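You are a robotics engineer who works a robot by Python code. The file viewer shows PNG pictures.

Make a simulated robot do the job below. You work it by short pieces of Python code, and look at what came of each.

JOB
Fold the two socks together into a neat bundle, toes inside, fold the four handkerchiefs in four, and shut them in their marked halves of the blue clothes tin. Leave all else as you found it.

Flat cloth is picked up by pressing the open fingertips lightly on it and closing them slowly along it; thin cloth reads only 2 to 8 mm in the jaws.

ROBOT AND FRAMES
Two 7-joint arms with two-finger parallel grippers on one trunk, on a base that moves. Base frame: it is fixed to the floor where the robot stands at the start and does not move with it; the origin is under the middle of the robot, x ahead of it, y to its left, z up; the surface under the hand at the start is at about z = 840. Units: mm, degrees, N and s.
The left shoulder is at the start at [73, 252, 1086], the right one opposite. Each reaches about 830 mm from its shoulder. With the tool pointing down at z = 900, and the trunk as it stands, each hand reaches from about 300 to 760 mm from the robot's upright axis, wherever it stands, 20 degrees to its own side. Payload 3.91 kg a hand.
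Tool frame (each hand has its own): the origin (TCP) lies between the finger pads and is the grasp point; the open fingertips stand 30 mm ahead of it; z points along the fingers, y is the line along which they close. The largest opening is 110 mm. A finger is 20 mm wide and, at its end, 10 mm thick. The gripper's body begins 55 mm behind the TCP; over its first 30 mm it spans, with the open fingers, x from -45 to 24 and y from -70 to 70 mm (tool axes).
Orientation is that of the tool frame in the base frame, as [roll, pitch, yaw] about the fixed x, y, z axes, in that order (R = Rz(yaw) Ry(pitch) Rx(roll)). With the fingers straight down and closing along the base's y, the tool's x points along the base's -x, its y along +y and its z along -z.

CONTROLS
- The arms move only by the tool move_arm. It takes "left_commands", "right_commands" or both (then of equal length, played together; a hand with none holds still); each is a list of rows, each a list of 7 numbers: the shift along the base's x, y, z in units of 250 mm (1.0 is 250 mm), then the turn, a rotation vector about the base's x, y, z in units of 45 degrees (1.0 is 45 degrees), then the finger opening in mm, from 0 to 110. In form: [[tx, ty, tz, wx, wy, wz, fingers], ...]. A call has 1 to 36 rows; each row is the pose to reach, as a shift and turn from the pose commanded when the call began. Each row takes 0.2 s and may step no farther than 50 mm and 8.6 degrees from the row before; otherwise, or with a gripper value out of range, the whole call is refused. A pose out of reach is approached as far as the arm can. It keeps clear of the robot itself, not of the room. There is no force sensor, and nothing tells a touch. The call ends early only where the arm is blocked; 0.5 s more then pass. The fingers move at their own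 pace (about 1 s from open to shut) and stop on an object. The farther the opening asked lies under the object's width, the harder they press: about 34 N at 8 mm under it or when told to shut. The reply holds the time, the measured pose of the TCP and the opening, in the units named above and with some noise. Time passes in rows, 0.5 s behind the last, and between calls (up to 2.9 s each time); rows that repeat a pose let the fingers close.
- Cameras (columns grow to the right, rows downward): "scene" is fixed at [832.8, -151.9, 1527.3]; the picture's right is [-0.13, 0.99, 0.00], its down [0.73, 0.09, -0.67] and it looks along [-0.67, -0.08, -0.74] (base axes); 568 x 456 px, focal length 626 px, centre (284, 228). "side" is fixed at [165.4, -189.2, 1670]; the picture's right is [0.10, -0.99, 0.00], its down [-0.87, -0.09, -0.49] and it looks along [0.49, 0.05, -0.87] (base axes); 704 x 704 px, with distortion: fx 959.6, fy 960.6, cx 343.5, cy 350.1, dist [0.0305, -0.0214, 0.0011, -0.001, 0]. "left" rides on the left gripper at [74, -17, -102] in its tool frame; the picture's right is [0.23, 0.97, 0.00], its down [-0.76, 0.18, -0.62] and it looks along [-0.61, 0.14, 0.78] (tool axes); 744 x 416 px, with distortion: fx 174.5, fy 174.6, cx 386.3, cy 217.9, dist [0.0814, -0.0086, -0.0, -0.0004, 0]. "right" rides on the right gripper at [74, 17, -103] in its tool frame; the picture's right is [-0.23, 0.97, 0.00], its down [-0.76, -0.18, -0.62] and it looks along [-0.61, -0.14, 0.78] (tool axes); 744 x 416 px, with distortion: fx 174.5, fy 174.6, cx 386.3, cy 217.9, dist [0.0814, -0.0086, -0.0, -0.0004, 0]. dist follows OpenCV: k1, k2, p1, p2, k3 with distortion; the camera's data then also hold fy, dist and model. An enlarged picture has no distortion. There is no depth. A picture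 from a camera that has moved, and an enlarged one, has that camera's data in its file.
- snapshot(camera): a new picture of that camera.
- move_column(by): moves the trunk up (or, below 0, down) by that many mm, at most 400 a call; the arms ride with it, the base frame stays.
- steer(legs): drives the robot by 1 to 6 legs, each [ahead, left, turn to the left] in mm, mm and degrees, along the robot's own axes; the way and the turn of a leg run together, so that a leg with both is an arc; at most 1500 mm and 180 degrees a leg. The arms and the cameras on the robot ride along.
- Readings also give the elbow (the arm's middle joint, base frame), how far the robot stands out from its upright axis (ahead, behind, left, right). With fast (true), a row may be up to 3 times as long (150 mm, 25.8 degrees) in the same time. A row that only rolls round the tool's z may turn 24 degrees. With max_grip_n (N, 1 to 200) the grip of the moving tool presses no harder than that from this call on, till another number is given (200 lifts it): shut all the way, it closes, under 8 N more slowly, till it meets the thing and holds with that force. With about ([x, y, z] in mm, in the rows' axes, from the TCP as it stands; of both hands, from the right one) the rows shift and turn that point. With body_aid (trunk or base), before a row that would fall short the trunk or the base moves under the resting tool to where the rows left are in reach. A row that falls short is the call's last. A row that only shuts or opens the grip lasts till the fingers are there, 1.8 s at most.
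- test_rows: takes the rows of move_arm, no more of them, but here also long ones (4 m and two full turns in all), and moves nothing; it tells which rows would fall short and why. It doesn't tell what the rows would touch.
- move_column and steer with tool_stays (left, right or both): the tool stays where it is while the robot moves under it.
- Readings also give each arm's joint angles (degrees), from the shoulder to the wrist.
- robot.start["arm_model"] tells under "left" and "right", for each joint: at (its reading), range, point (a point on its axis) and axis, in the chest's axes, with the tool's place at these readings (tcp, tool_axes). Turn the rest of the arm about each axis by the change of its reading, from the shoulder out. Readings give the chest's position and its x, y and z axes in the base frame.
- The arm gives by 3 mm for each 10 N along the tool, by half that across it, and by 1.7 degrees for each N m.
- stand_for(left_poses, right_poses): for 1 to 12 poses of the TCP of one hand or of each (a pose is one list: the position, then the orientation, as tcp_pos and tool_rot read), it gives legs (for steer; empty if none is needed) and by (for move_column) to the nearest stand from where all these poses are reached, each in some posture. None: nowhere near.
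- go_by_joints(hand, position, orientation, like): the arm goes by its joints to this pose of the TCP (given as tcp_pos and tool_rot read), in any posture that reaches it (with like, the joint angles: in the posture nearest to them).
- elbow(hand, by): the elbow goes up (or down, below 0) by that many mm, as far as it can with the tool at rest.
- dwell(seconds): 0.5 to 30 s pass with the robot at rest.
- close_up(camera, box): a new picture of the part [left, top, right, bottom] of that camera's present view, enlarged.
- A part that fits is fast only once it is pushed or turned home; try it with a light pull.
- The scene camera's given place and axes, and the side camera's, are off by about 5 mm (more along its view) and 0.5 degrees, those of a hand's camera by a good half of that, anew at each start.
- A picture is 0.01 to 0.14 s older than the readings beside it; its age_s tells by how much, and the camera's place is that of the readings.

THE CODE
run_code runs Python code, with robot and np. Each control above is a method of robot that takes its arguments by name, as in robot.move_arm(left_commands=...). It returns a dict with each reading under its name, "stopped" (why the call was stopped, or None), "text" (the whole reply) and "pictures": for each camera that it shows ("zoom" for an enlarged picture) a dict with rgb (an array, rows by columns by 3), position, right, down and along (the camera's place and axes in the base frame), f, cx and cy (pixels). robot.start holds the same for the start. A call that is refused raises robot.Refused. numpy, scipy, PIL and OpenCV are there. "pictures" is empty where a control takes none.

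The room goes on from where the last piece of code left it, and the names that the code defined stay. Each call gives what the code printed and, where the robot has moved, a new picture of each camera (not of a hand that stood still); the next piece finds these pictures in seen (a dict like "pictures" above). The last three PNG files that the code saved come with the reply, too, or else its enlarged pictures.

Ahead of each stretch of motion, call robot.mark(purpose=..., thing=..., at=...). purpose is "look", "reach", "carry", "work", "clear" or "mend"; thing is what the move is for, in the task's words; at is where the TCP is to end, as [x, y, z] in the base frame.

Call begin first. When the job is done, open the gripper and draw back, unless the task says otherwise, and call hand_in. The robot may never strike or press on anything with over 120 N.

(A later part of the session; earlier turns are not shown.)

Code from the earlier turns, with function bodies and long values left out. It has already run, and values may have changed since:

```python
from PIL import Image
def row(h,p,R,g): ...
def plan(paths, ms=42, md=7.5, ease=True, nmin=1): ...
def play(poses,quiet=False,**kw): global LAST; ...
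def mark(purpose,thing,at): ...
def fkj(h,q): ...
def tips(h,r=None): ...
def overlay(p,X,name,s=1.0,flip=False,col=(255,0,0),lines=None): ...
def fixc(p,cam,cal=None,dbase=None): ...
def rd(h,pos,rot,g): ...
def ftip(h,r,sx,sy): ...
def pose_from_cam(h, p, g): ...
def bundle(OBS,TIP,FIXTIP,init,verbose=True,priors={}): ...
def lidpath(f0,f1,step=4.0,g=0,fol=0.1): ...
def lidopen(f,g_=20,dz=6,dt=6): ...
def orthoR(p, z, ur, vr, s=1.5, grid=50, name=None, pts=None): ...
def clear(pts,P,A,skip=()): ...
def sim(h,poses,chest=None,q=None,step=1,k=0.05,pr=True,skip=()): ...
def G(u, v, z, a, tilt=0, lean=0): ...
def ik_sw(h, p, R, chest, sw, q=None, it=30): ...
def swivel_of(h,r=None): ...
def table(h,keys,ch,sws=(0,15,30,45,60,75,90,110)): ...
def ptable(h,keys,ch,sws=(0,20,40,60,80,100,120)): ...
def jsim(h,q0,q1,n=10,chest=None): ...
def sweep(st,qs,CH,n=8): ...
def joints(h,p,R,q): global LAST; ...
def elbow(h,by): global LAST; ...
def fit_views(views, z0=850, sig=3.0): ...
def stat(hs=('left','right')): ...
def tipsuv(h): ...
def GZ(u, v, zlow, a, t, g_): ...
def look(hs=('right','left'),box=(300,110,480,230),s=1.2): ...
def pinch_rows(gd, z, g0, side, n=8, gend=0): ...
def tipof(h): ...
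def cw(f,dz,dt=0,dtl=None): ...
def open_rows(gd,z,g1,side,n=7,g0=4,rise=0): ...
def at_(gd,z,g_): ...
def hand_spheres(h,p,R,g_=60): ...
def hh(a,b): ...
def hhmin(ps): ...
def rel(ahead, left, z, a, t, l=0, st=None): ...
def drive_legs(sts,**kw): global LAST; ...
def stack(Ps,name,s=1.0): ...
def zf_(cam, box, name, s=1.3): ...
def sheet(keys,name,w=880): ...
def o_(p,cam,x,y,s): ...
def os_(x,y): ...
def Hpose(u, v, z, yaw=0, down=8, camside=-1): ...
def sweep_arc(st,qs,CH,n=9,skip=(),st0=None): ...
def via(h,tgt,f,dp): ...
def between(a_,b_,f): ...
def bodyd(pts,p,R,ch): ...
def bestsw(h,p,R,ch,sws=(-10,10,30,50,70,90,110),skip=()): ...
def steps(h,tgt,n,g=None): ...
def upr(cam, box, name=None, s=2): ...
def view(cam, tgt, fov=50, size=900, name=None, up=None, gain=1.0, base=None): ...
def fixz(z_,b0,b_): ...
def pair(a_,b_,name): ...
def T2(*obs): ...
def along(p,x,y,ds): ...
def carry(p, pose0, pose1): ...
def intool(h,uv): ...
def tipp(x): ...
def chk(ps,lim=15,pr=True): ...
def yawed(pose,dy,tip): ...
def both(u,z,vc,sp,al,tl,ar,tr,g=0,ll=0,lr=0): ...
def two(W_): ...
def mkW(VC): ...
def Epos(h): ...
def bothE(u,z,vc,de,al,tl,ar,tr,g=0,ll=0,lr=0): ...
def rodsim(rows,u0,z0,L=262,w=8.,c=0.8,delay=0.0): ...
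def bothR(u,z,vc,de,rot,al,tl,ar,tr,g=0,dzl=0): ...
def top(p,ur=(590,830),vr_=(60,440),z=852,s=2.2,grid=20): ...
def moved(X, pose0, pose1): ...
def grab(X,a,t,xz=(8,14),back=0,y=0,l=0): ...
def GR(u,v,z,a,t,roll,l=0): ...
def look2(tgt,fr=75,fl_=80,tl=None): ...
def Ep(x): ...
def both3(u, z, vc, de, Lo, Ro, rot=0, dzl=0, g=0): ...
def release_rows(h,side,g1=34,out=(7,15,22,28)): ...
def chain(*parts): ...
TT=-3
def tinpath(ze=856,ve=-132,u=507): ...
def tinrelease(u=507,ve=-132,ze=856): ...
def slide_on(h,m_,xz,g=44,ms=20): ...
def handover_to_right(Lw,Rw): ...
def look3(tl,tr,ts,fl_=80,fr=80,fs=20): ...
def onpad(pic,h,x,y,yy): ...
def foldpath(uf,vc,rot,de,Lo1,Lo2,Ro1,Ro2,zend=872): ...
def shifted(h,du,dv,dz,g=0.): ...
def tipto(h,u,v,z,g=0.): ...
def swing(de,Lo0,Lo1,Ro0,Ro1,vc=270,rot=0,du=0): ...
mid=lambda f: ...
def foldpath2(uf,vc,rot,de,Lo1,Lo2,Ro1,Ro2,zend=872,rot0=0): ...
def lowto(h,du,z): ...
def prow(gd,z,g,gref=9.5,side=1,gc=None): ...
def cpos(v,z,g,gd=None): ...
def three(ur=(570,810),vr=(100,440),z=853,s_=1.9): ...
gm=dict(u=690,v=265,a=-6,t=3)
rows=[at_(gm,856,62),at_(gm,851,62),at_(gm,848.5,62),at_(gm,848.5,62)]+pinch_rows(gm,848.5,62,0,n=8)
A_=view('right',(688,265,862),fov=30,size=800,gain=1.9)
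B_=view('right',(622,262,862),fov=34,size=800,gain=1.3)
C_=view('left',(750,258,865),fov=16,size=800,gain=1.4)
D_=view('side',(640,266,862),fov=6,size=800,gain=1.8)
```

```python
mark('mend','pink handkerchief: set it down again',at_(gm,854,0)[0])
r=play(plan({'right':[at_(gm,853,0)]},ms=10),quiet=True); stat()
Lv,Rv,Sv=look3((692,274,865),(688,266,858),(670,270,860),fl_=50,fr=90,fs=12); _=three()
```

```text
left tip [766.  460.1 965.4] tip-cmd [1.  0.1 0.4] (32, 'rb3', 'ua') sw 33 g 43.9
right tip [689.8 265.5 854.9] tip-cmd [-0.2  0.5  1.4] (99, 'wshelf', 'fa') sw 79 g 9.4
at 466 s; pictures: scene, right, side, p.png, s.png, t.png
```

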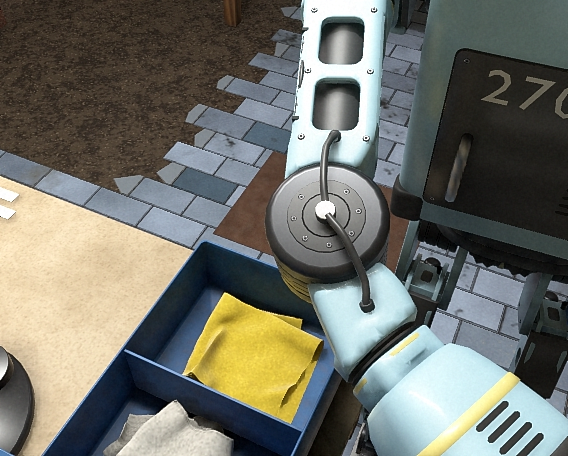

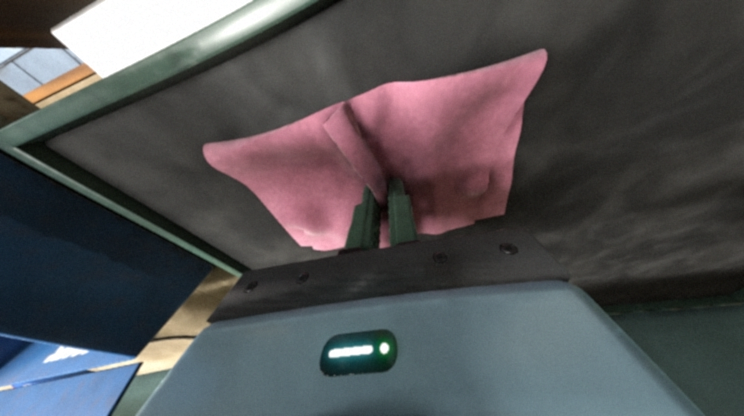

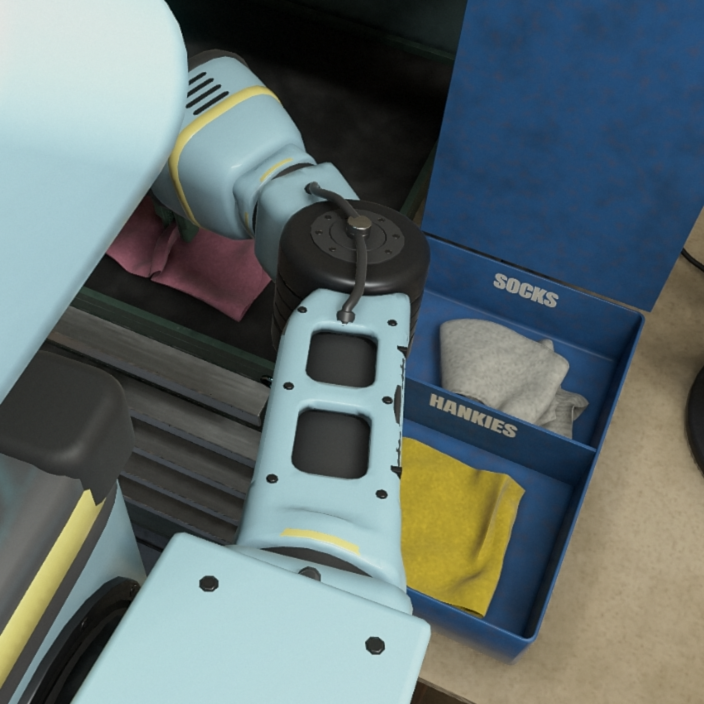

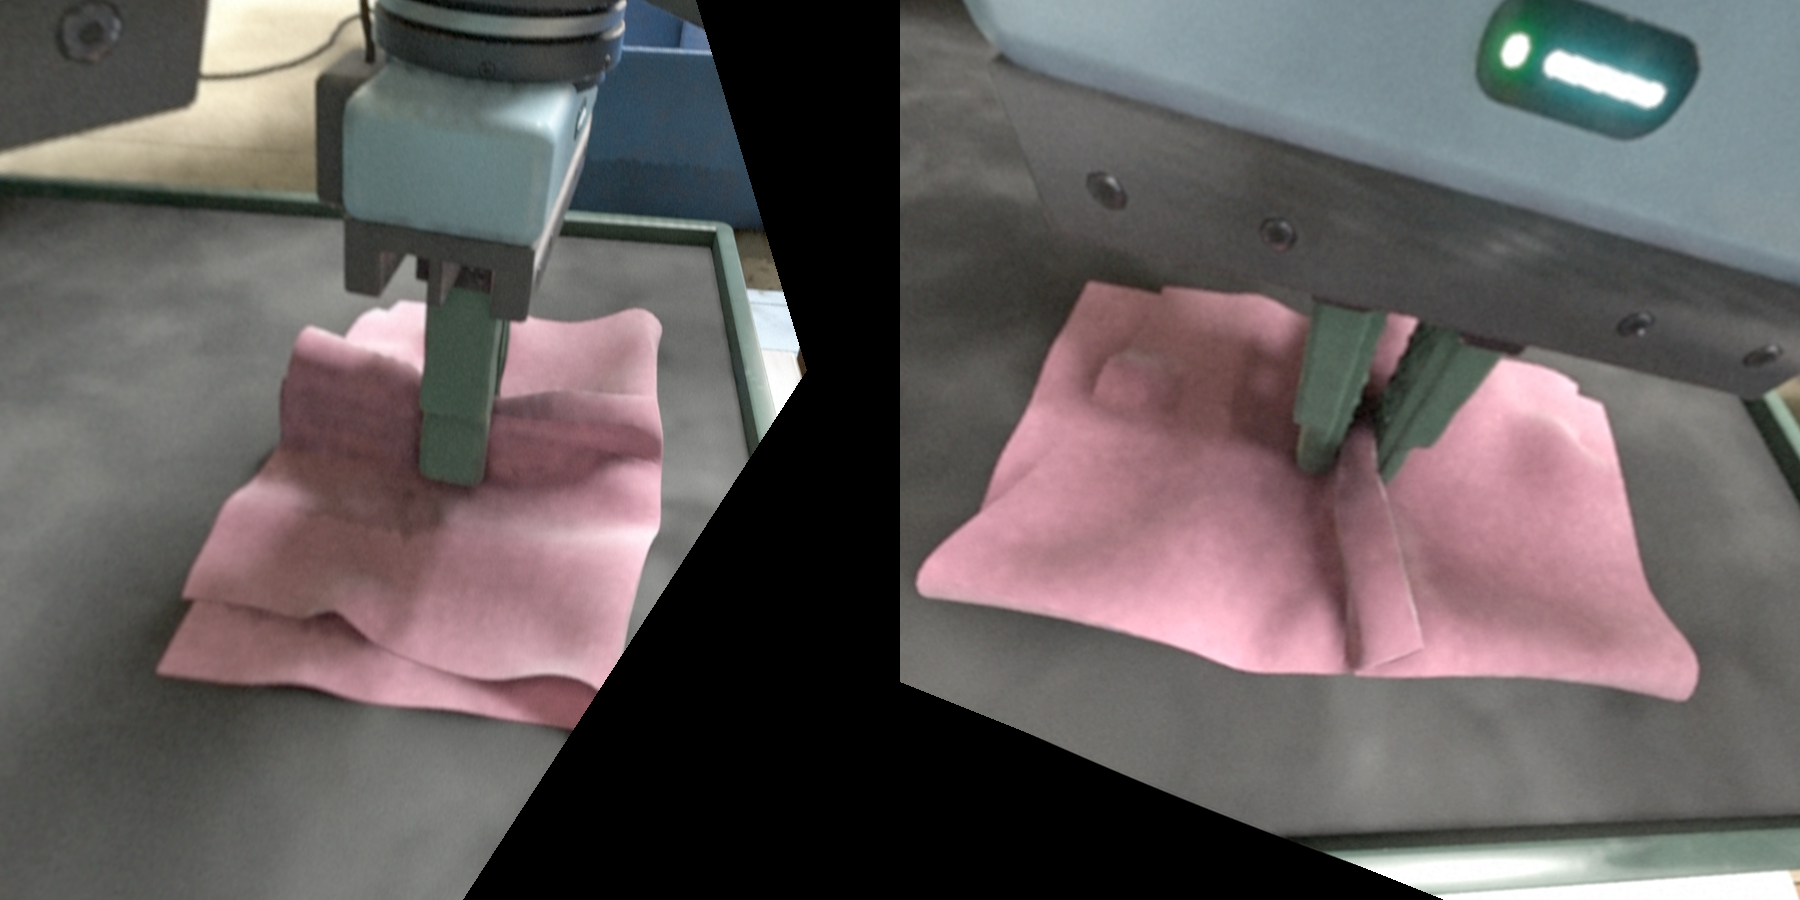

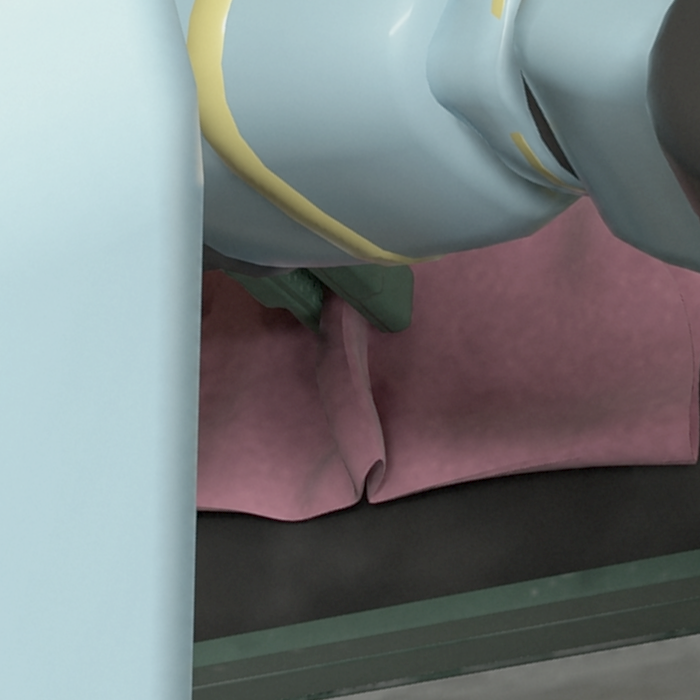

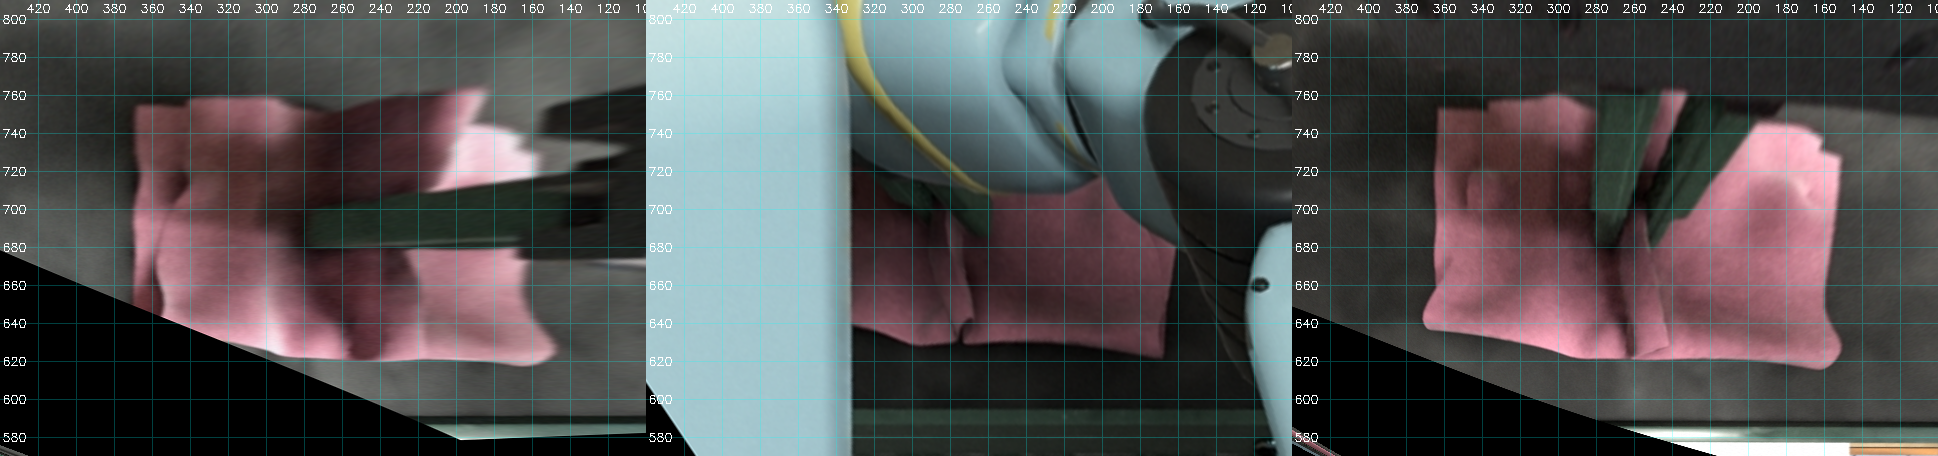

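```python
g2=dict(u=710,v=262,a=-6,t=5)
rows=[at_(gm,856,22),at_(dict(gm,u=698,v=264),862,32),at_(g2,860,34),at_(g2,853,34),at_(g2,848.5,34),at_(g2,848.5,34)]+[at_(dict(g2,v=262+3*f_),848.5,34+76*f_) for f_ in np.linspace(0,1,10)[1:]]+[at_(dict(g2,v=265),848.5,110),at_(dict(g2,v=265),857,110),at_(dict(g2,u=700,v=269,t=4),866,84),at_(dict(gm,v=273),866,62),at_(dict(gm,v=274),864,53)]
mark('mend','pink handkerchief: smooth it flat',rows[-1][0])
t_=robot.test_rows(right_commands=[row('right',*x_) for x_ in rows]); print(t_['text'])
if 'every row' in t_['text']:
    r=play({'right':rows},quiet=True); stat()
    Lv,Rv,Sv=look3((692,274,865),(688,266,858),(670,270,860),fl_=50,fr=100,fs=12); _=three()
```

```text
every row is in reach
left tip [766.1 460.3 965.3] tip-cmd [1.1 0.3 0.3] (32, 'rb3', 'ua') sw 33 g 43.9
right tip [689.3 273.7 864.4] tip-cmd [-0.7 -0.3 -0.1] (94, 'wshelf', 'fa') sw 79 g 53.2
at 471 s; pictures: scene, right, side, p.png, s.png, t.png
```

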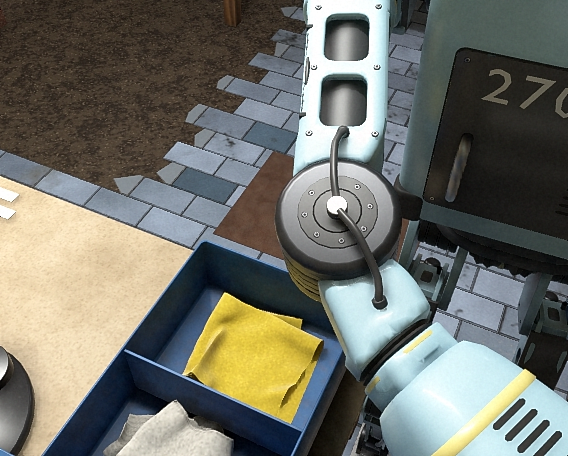

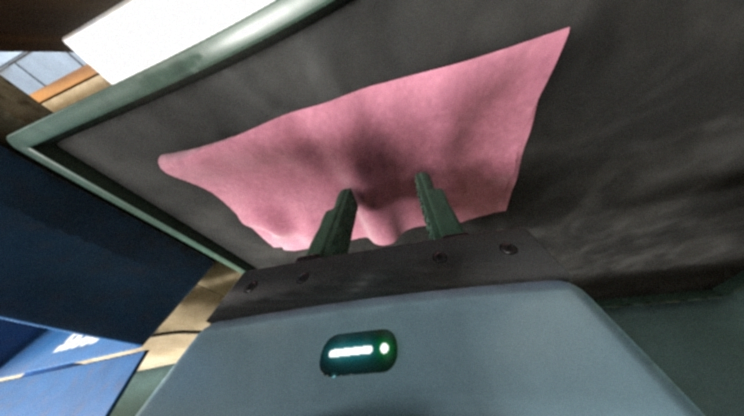

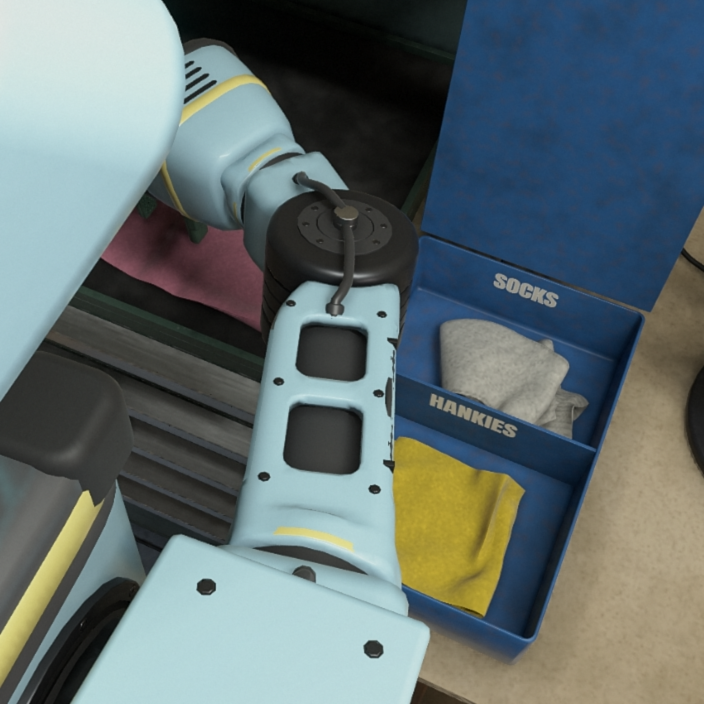

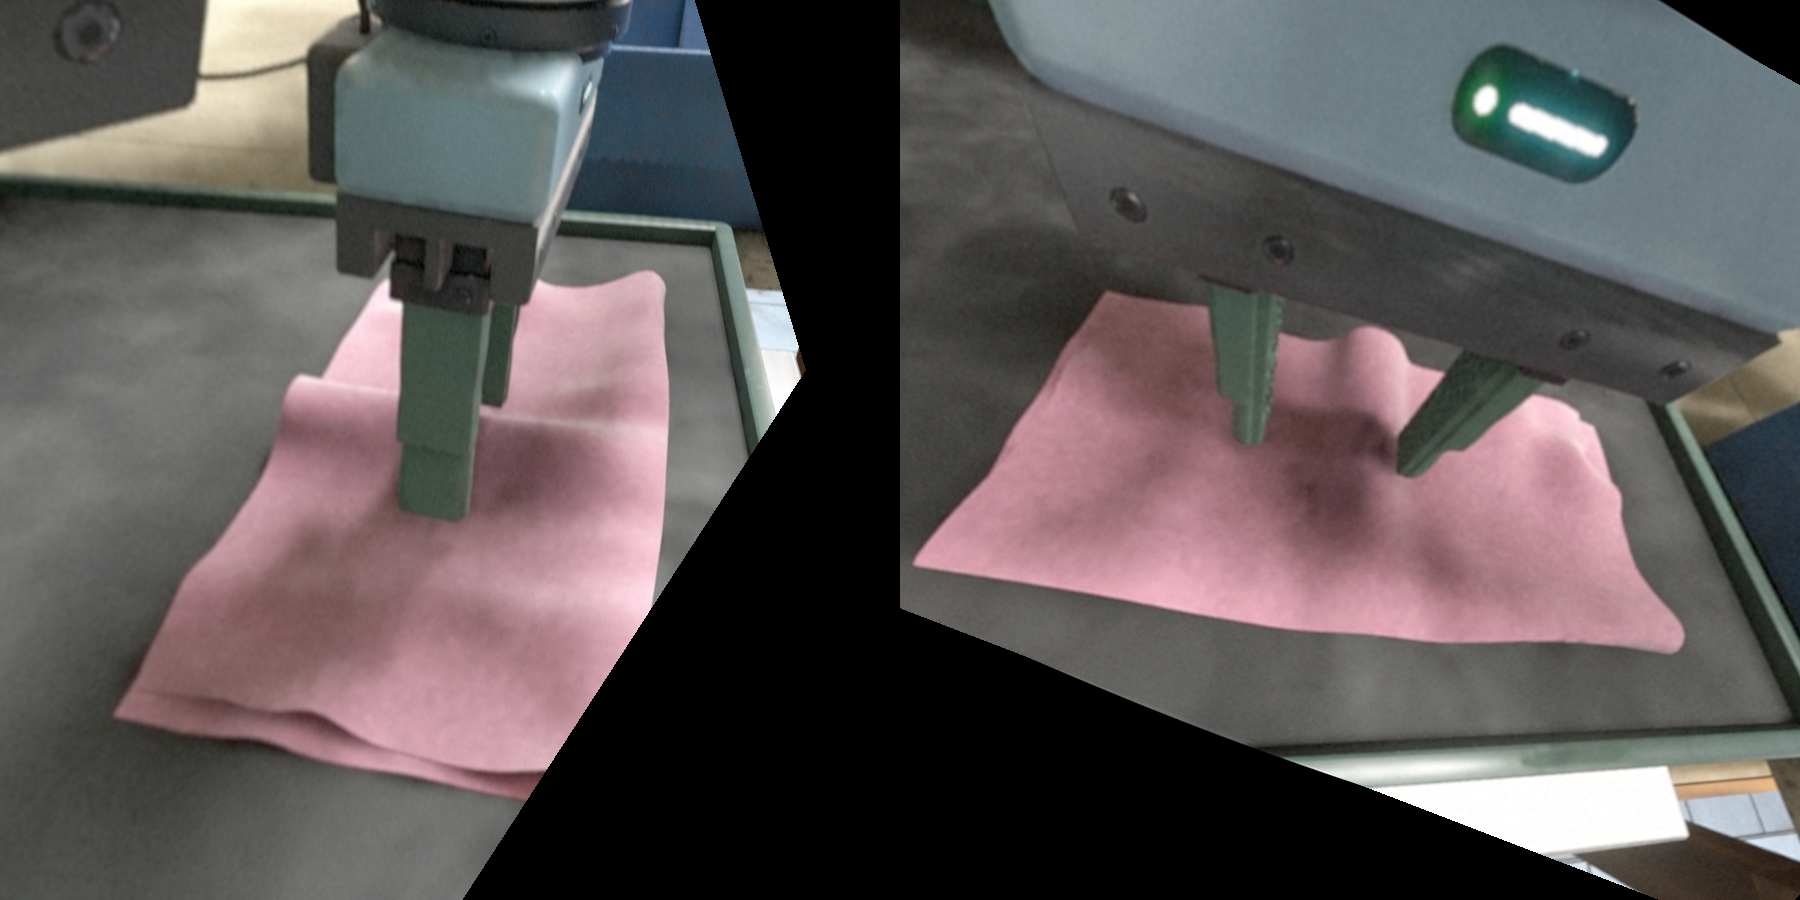

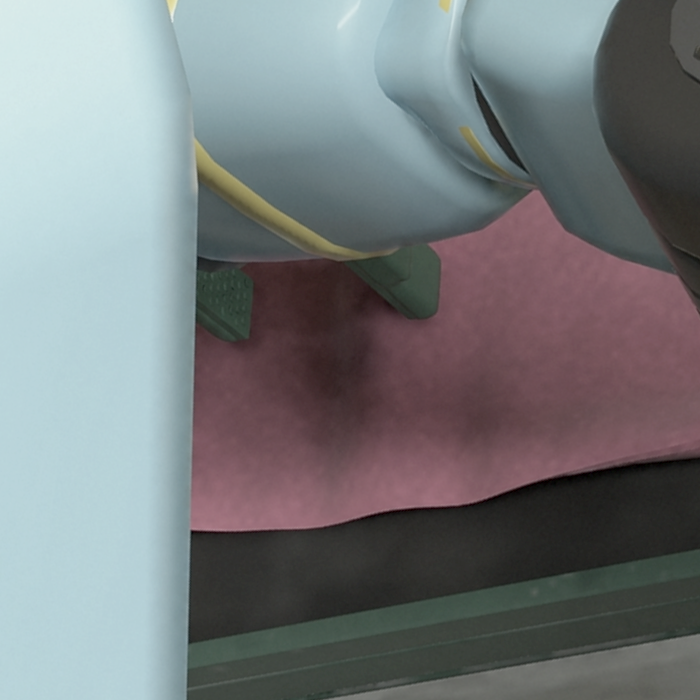

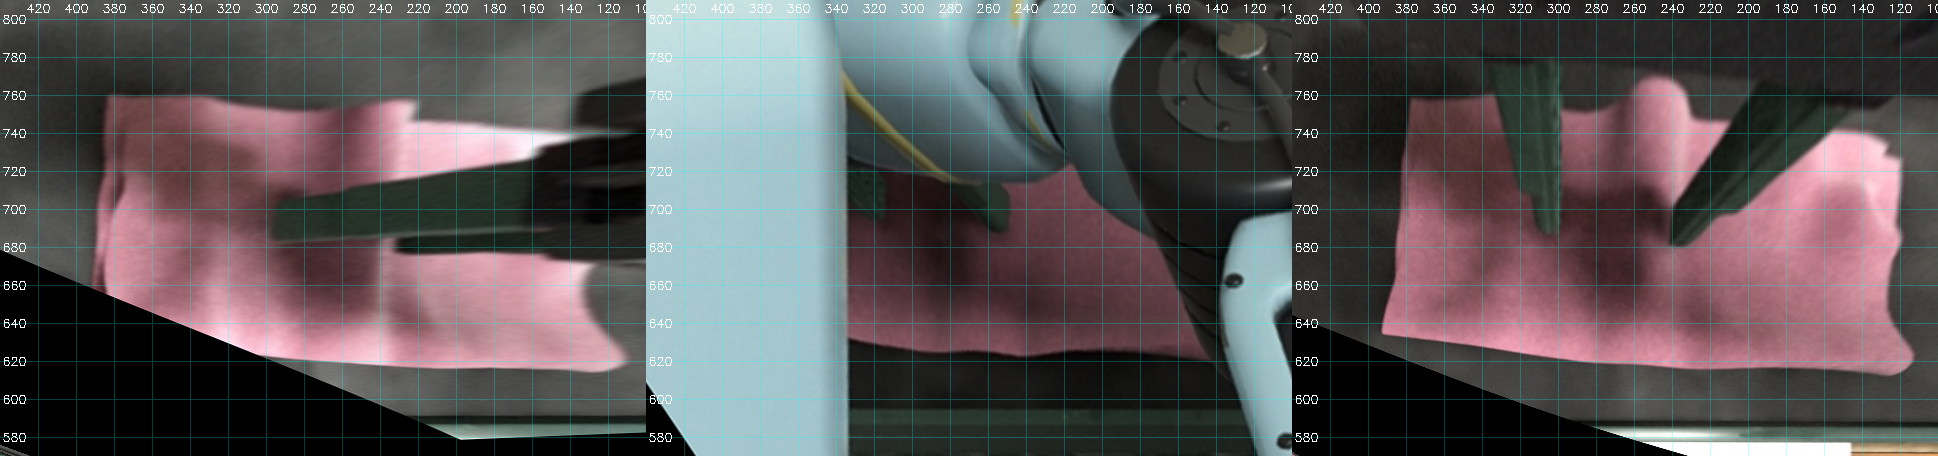

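```python
gm=dict(u=688,v=265,a=-5,t=3)
rows=[at_(gm,865,53),at_(gm,858,53),at_(gm,852,53),at_(gm,848.5,53),at_(gm,848.5,53)]+pinch_rows(gm,848.5,53,0,n=7)
mark('work','pink handkerchief: pinch the crease for the second fold',rows[-1][0])
r=play({'right':rows},quiet=True); stat()
Lv,Rv,Sv=look3((692,274,865),(688,266,858),(670,270,860),fl_=50,fr=80,fs=12); _=three()
```

```text
left tip [765.9 460.2 965.1] tip-cmd [0.9 0.2 0.1] (32, 'rpost', 'ua') sw 33 g 43.9
right tip [687.7 265.6 851.5] tip-cmd [-0.3  0.6  2.5] (100, 'wshelf', 'fa') sw 79 g 2.4
at 475 s; pictures: scene, right, side, p.png, s.png, t.png
```

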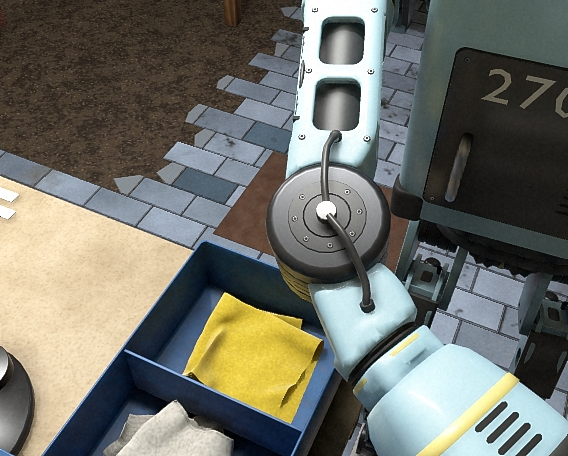

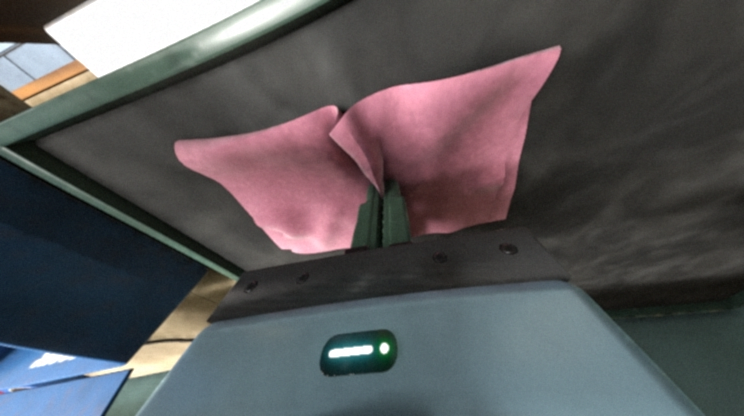

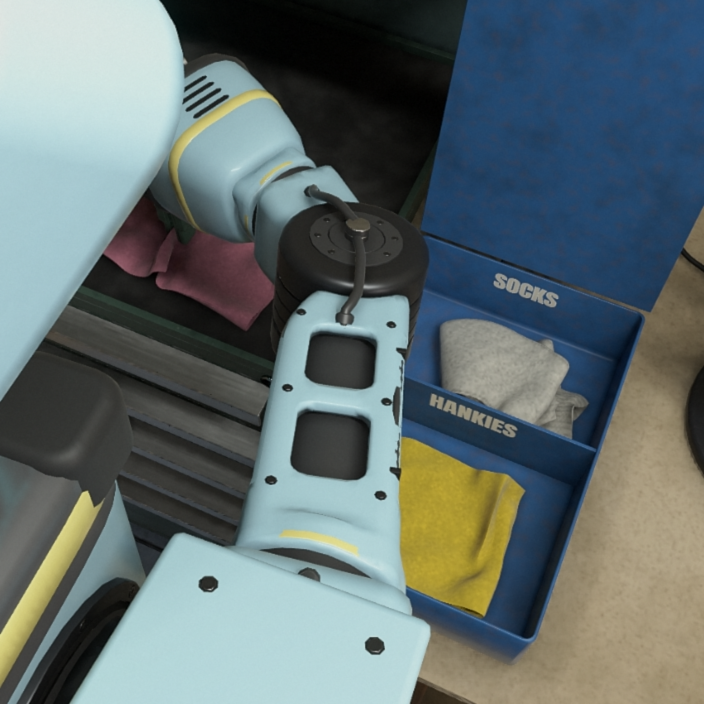

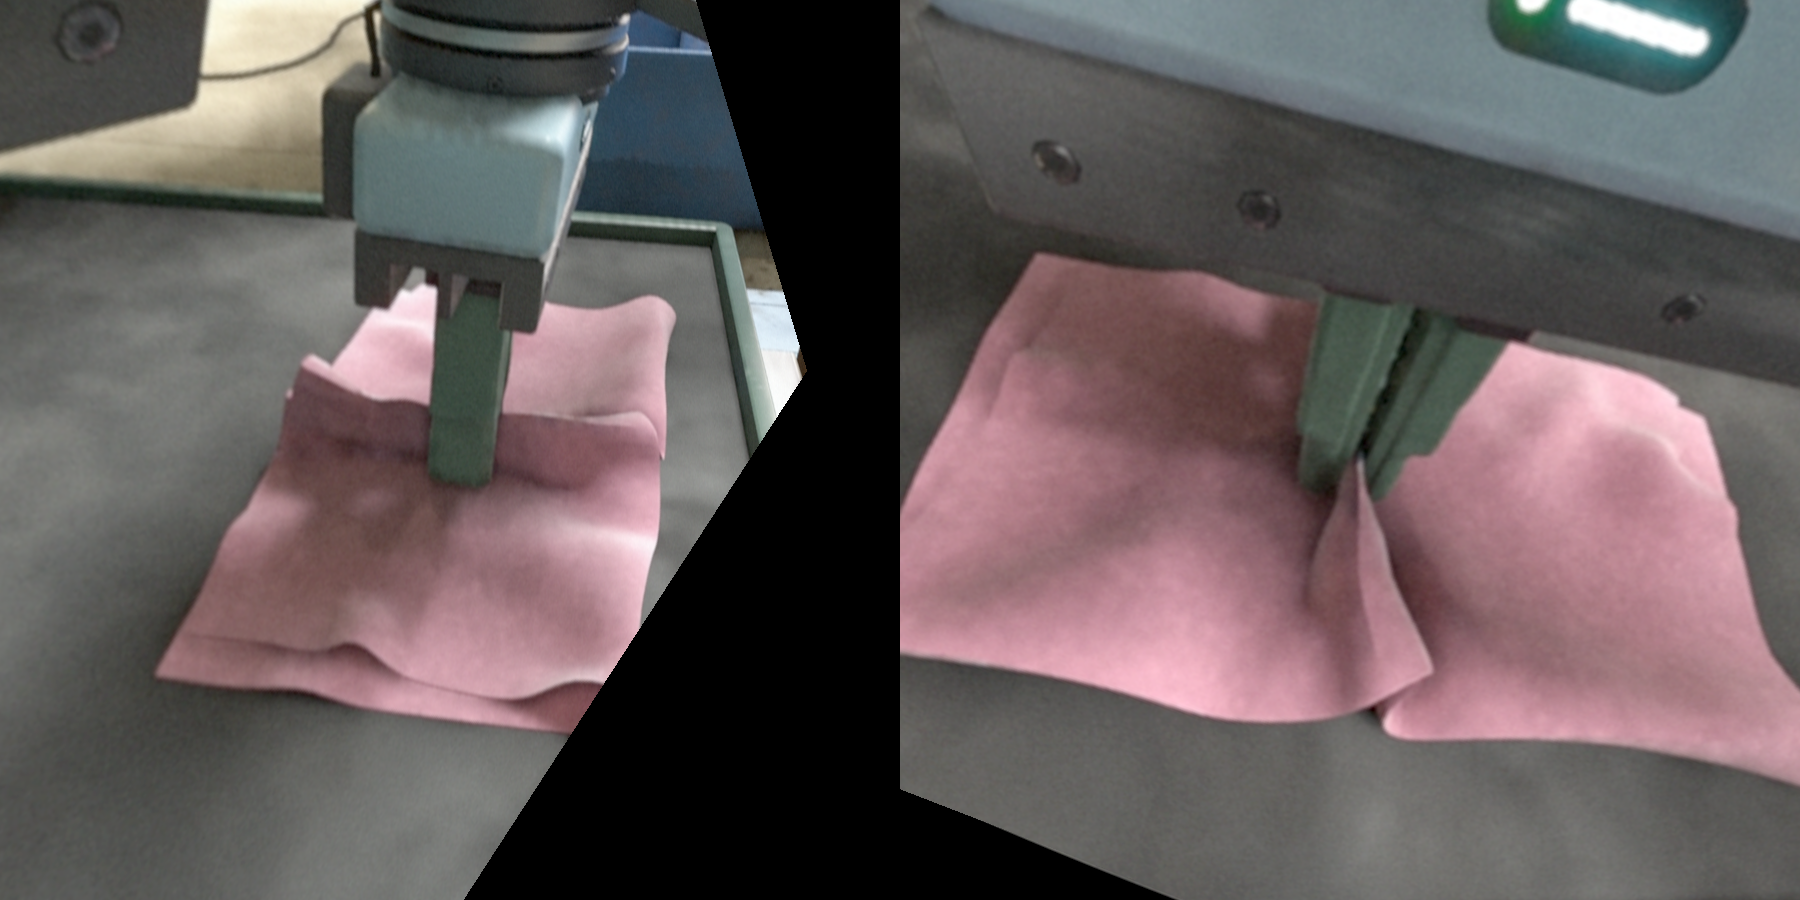

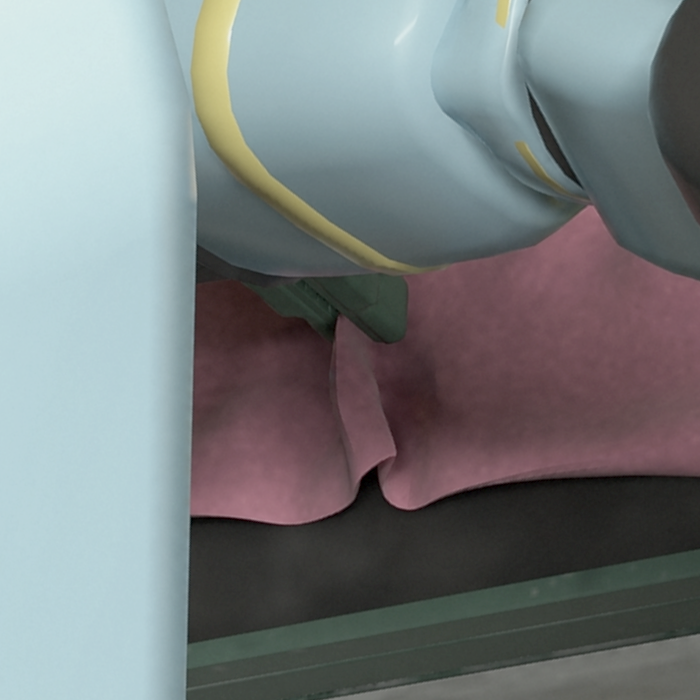

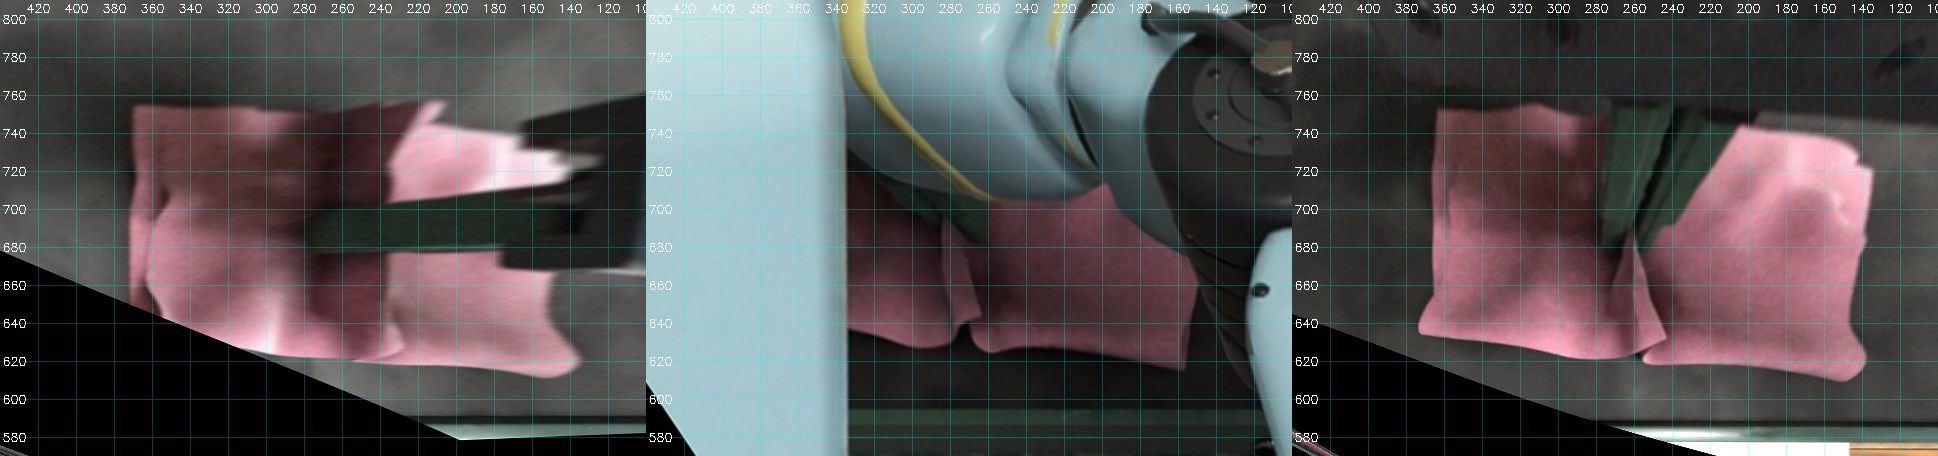

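```python
mark('carry','pink handkerchief: lift by its crease (second fold)',at_(gm,910,0)[0])
r=play(plan({'right':[at_(gm,910,0)]},ms=13),quiet=True); stat()
Lv,Rv,Sv=look3((700,265,885),(688,266,885),(670,270,885),fl_=44,fr=90,fs=12)
```

```text
left tip [766.1 460.1 965.2] tip-cmd [1.1 0.1 0.2] (32, 'rb3', 'ua') sw 33 g 43.9
right tip [687.7 264.7 910.5] tip-cmd [-0.3 -0.3  0. ] (76, 'wshelf', 'fa') sw 80 g 2.4
at 477 s; pictures: scene, right, side, p.png, s.png
```

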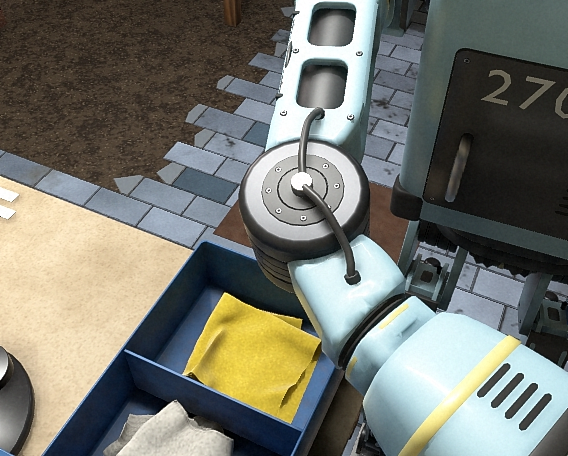

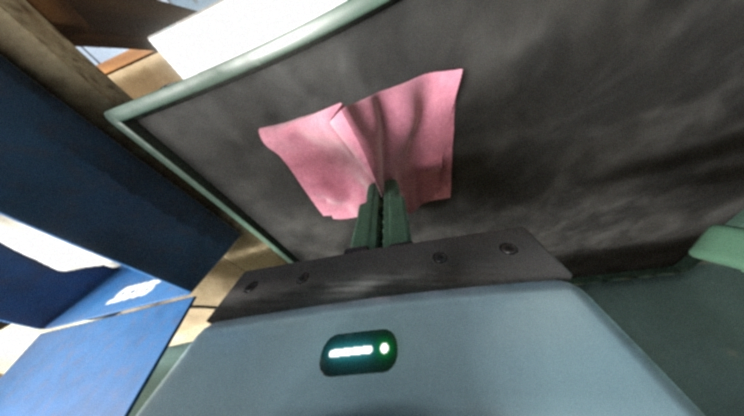

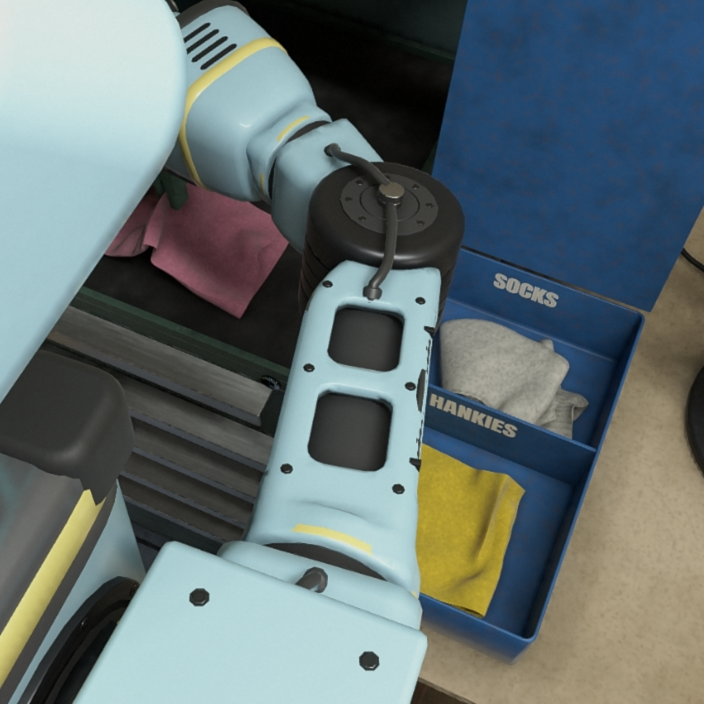

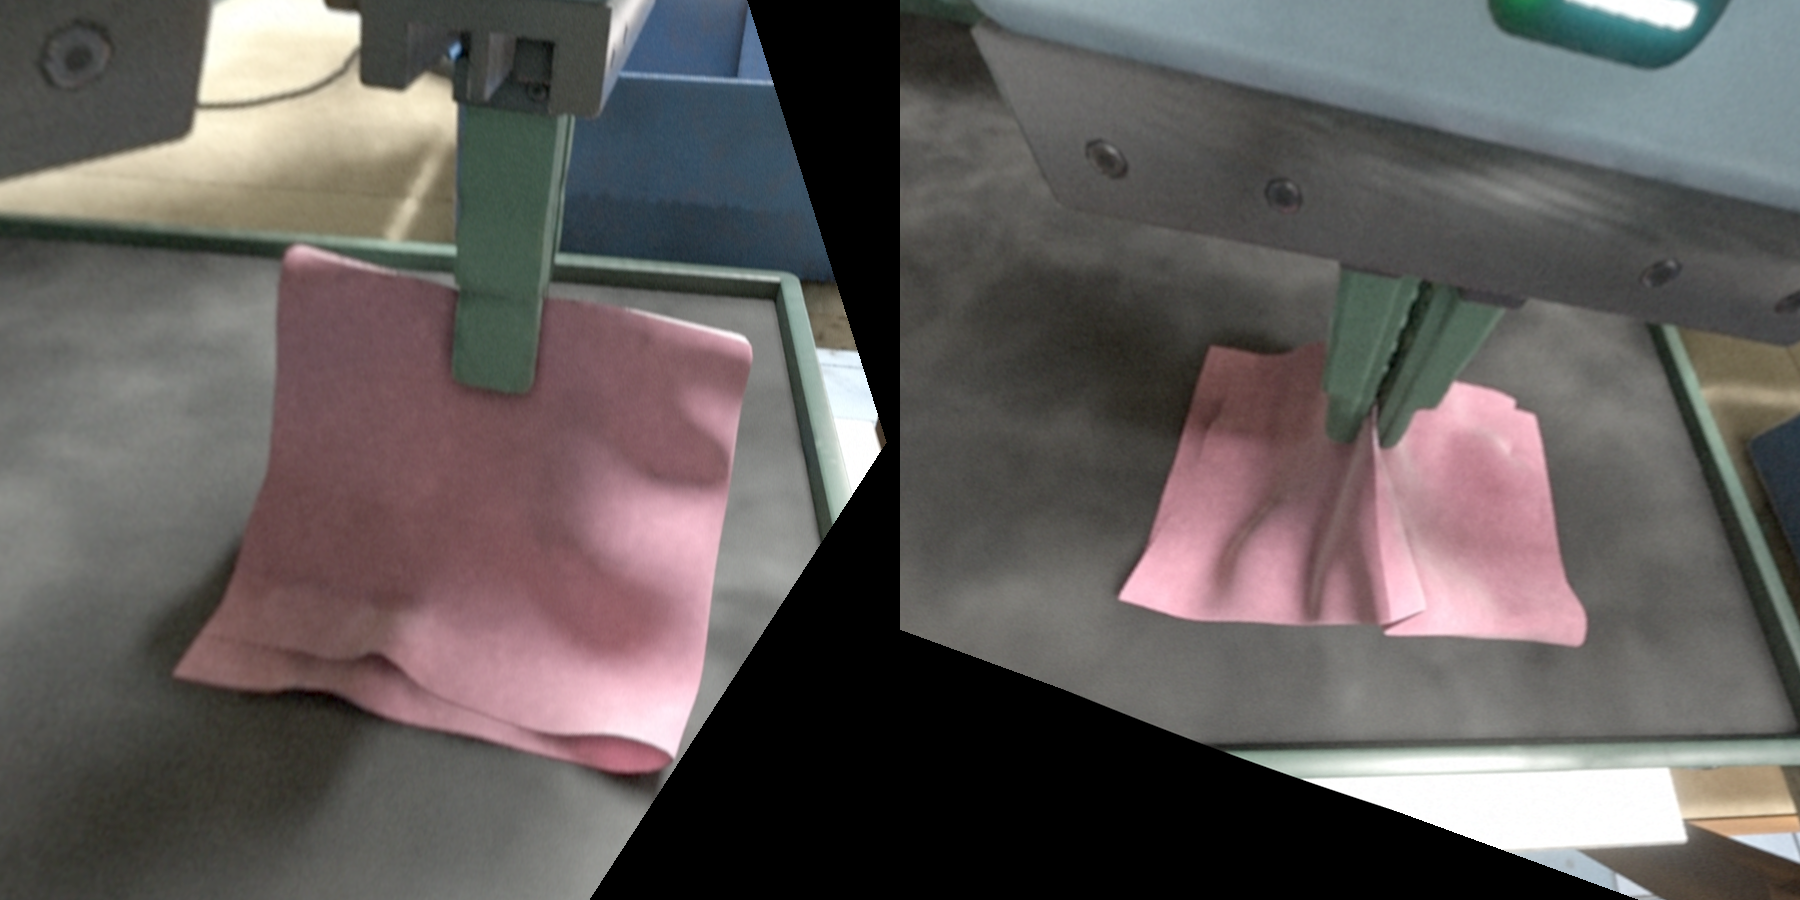

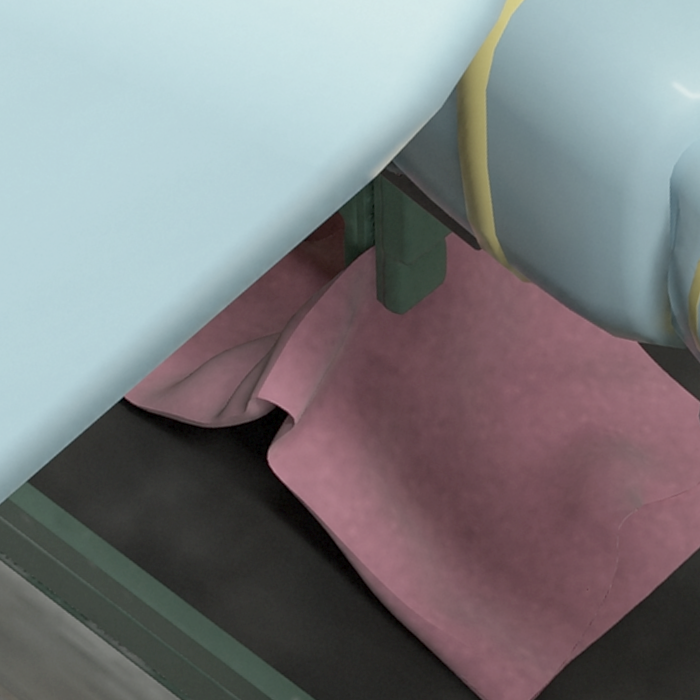

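```python
ze=869
way=[(*G(685,265,960,-4,2),0),(*G(660,243,994,-3,0),0),(*G(595,185,1002,-1,TT),0),(*G(515,100,1000,0,TT),0)]
ps=chain(lambda: plan({'right':way+tinpath(ze,-132,507)},ms=21))
if chk(ps,lim=8):
    mark('carry','pink handkerchief: into the HANKIES half',ps['right'][-1][0])
    r=play(ps,quiet=True); stat()
    rr=robot.snapshot(camera='right')['pictures']['right']; sc=robot.snapshot(camera='scene')['pictures']['scene']; s=robot.snapshot(camera='side')['pictures']['side']
    Image.fromarray(np.hstack([top(p_,(400,620),(-210,40),858,2.4) for p_ in (rr,sc,s)])).save('t.png')
```

```text
right clear (50, 'tin', 'hand', 28) margin 11 err 0.0 body 130 q [ 69.  71. -92. 126.  67. -74.  63.] elb [ 367. -380. 1193.]
rows 29 hand-hand 83
left tip [766.  460.1 964.8] tip-cmd [ 1.   0.1 -0.2] (31, 'rpost', 'ua') sw 33 g 43.9
right tip [ 506.2 -132.2  868.8] tip-cmd [-0.8 -0.2 -0.2] (50, 'tin', 'hand') sw 97 g 2.4
at 483 s; pictures: scene, right, side, t.png
```

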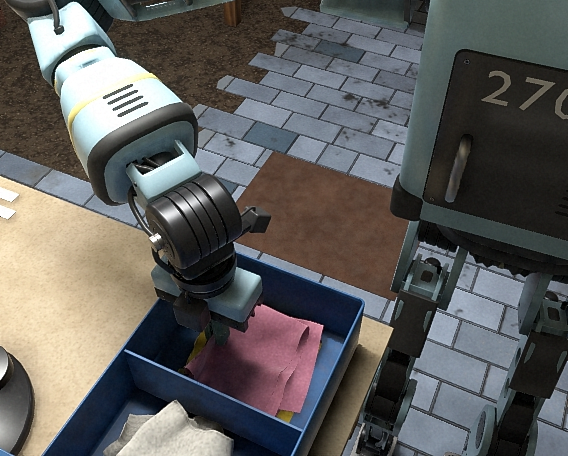

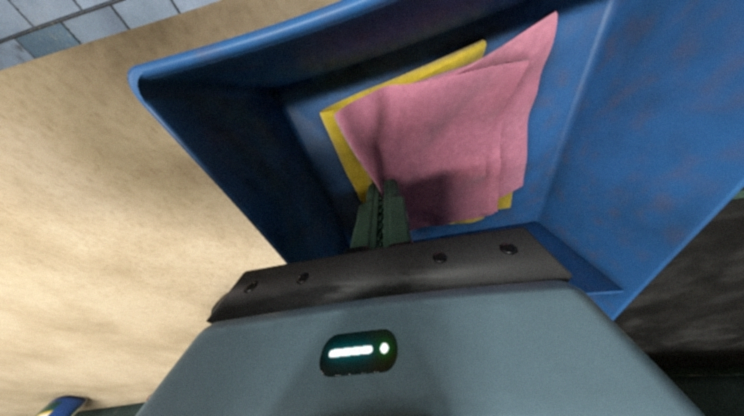

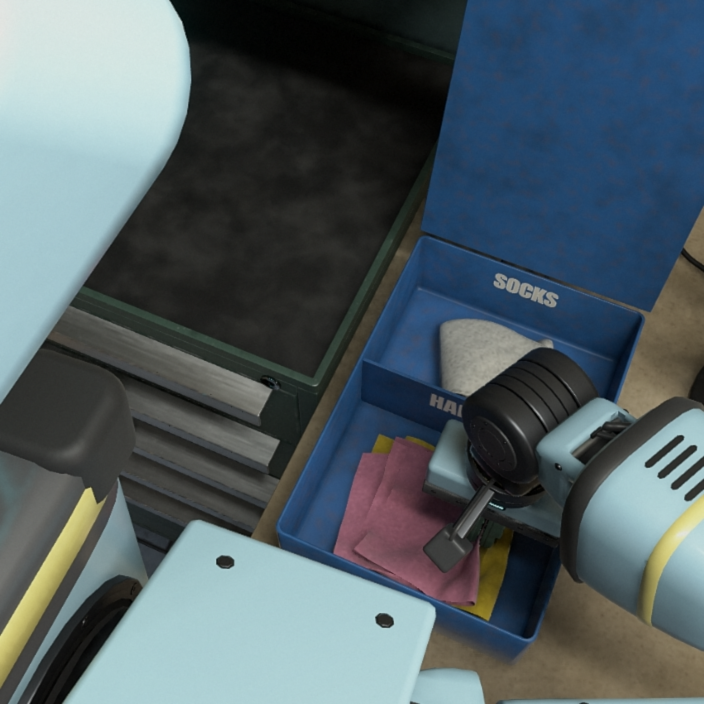

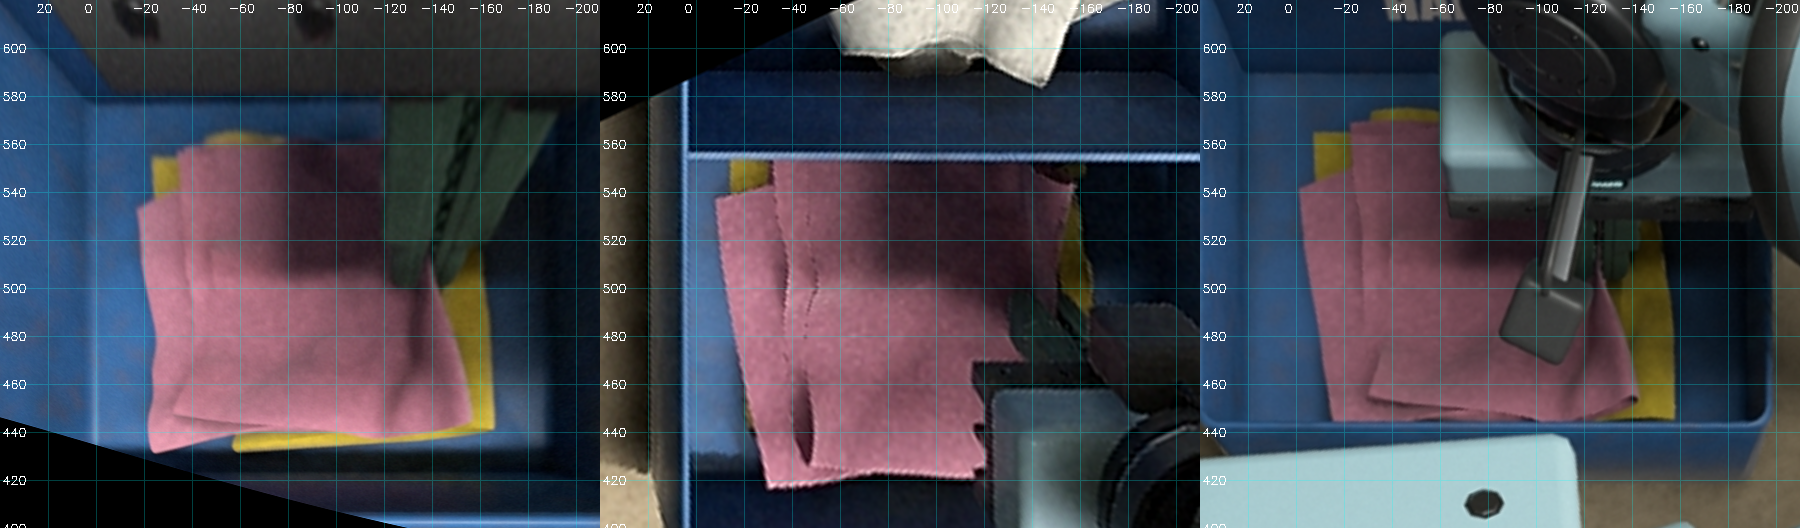

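```python
rows=tinrelease(507,-132,869)
mark('clear','pink handkerchief: let go in the tin',rows[-1][0])
r=play({'right':rows},quiet=True); stat()
def tinlook(z=862):
    ps_=[robot.snapshot(camera=c_)['pictures'][c_] for c_ in ('right','scene','side')]
    Image.fromarray(np.hstack([top(p_,(400,620),(-210,40),z,2.4) for p_ in ps_])).save('t.png')
tinlook()
```

```text
left tip [766.  459.9 964.9] tip-cmd [ 1.  -0.1 -0.1] (32, 'rpost', 'ua') sw 33 g 43.9
right tip [514.4 -89.6 973.1] tip-cmd [-0.6  0.4  0.1] (114, 'fan', 'fa') sw 89 g 30.3
at 486 s; pictures: scene, right, side, t.png
```

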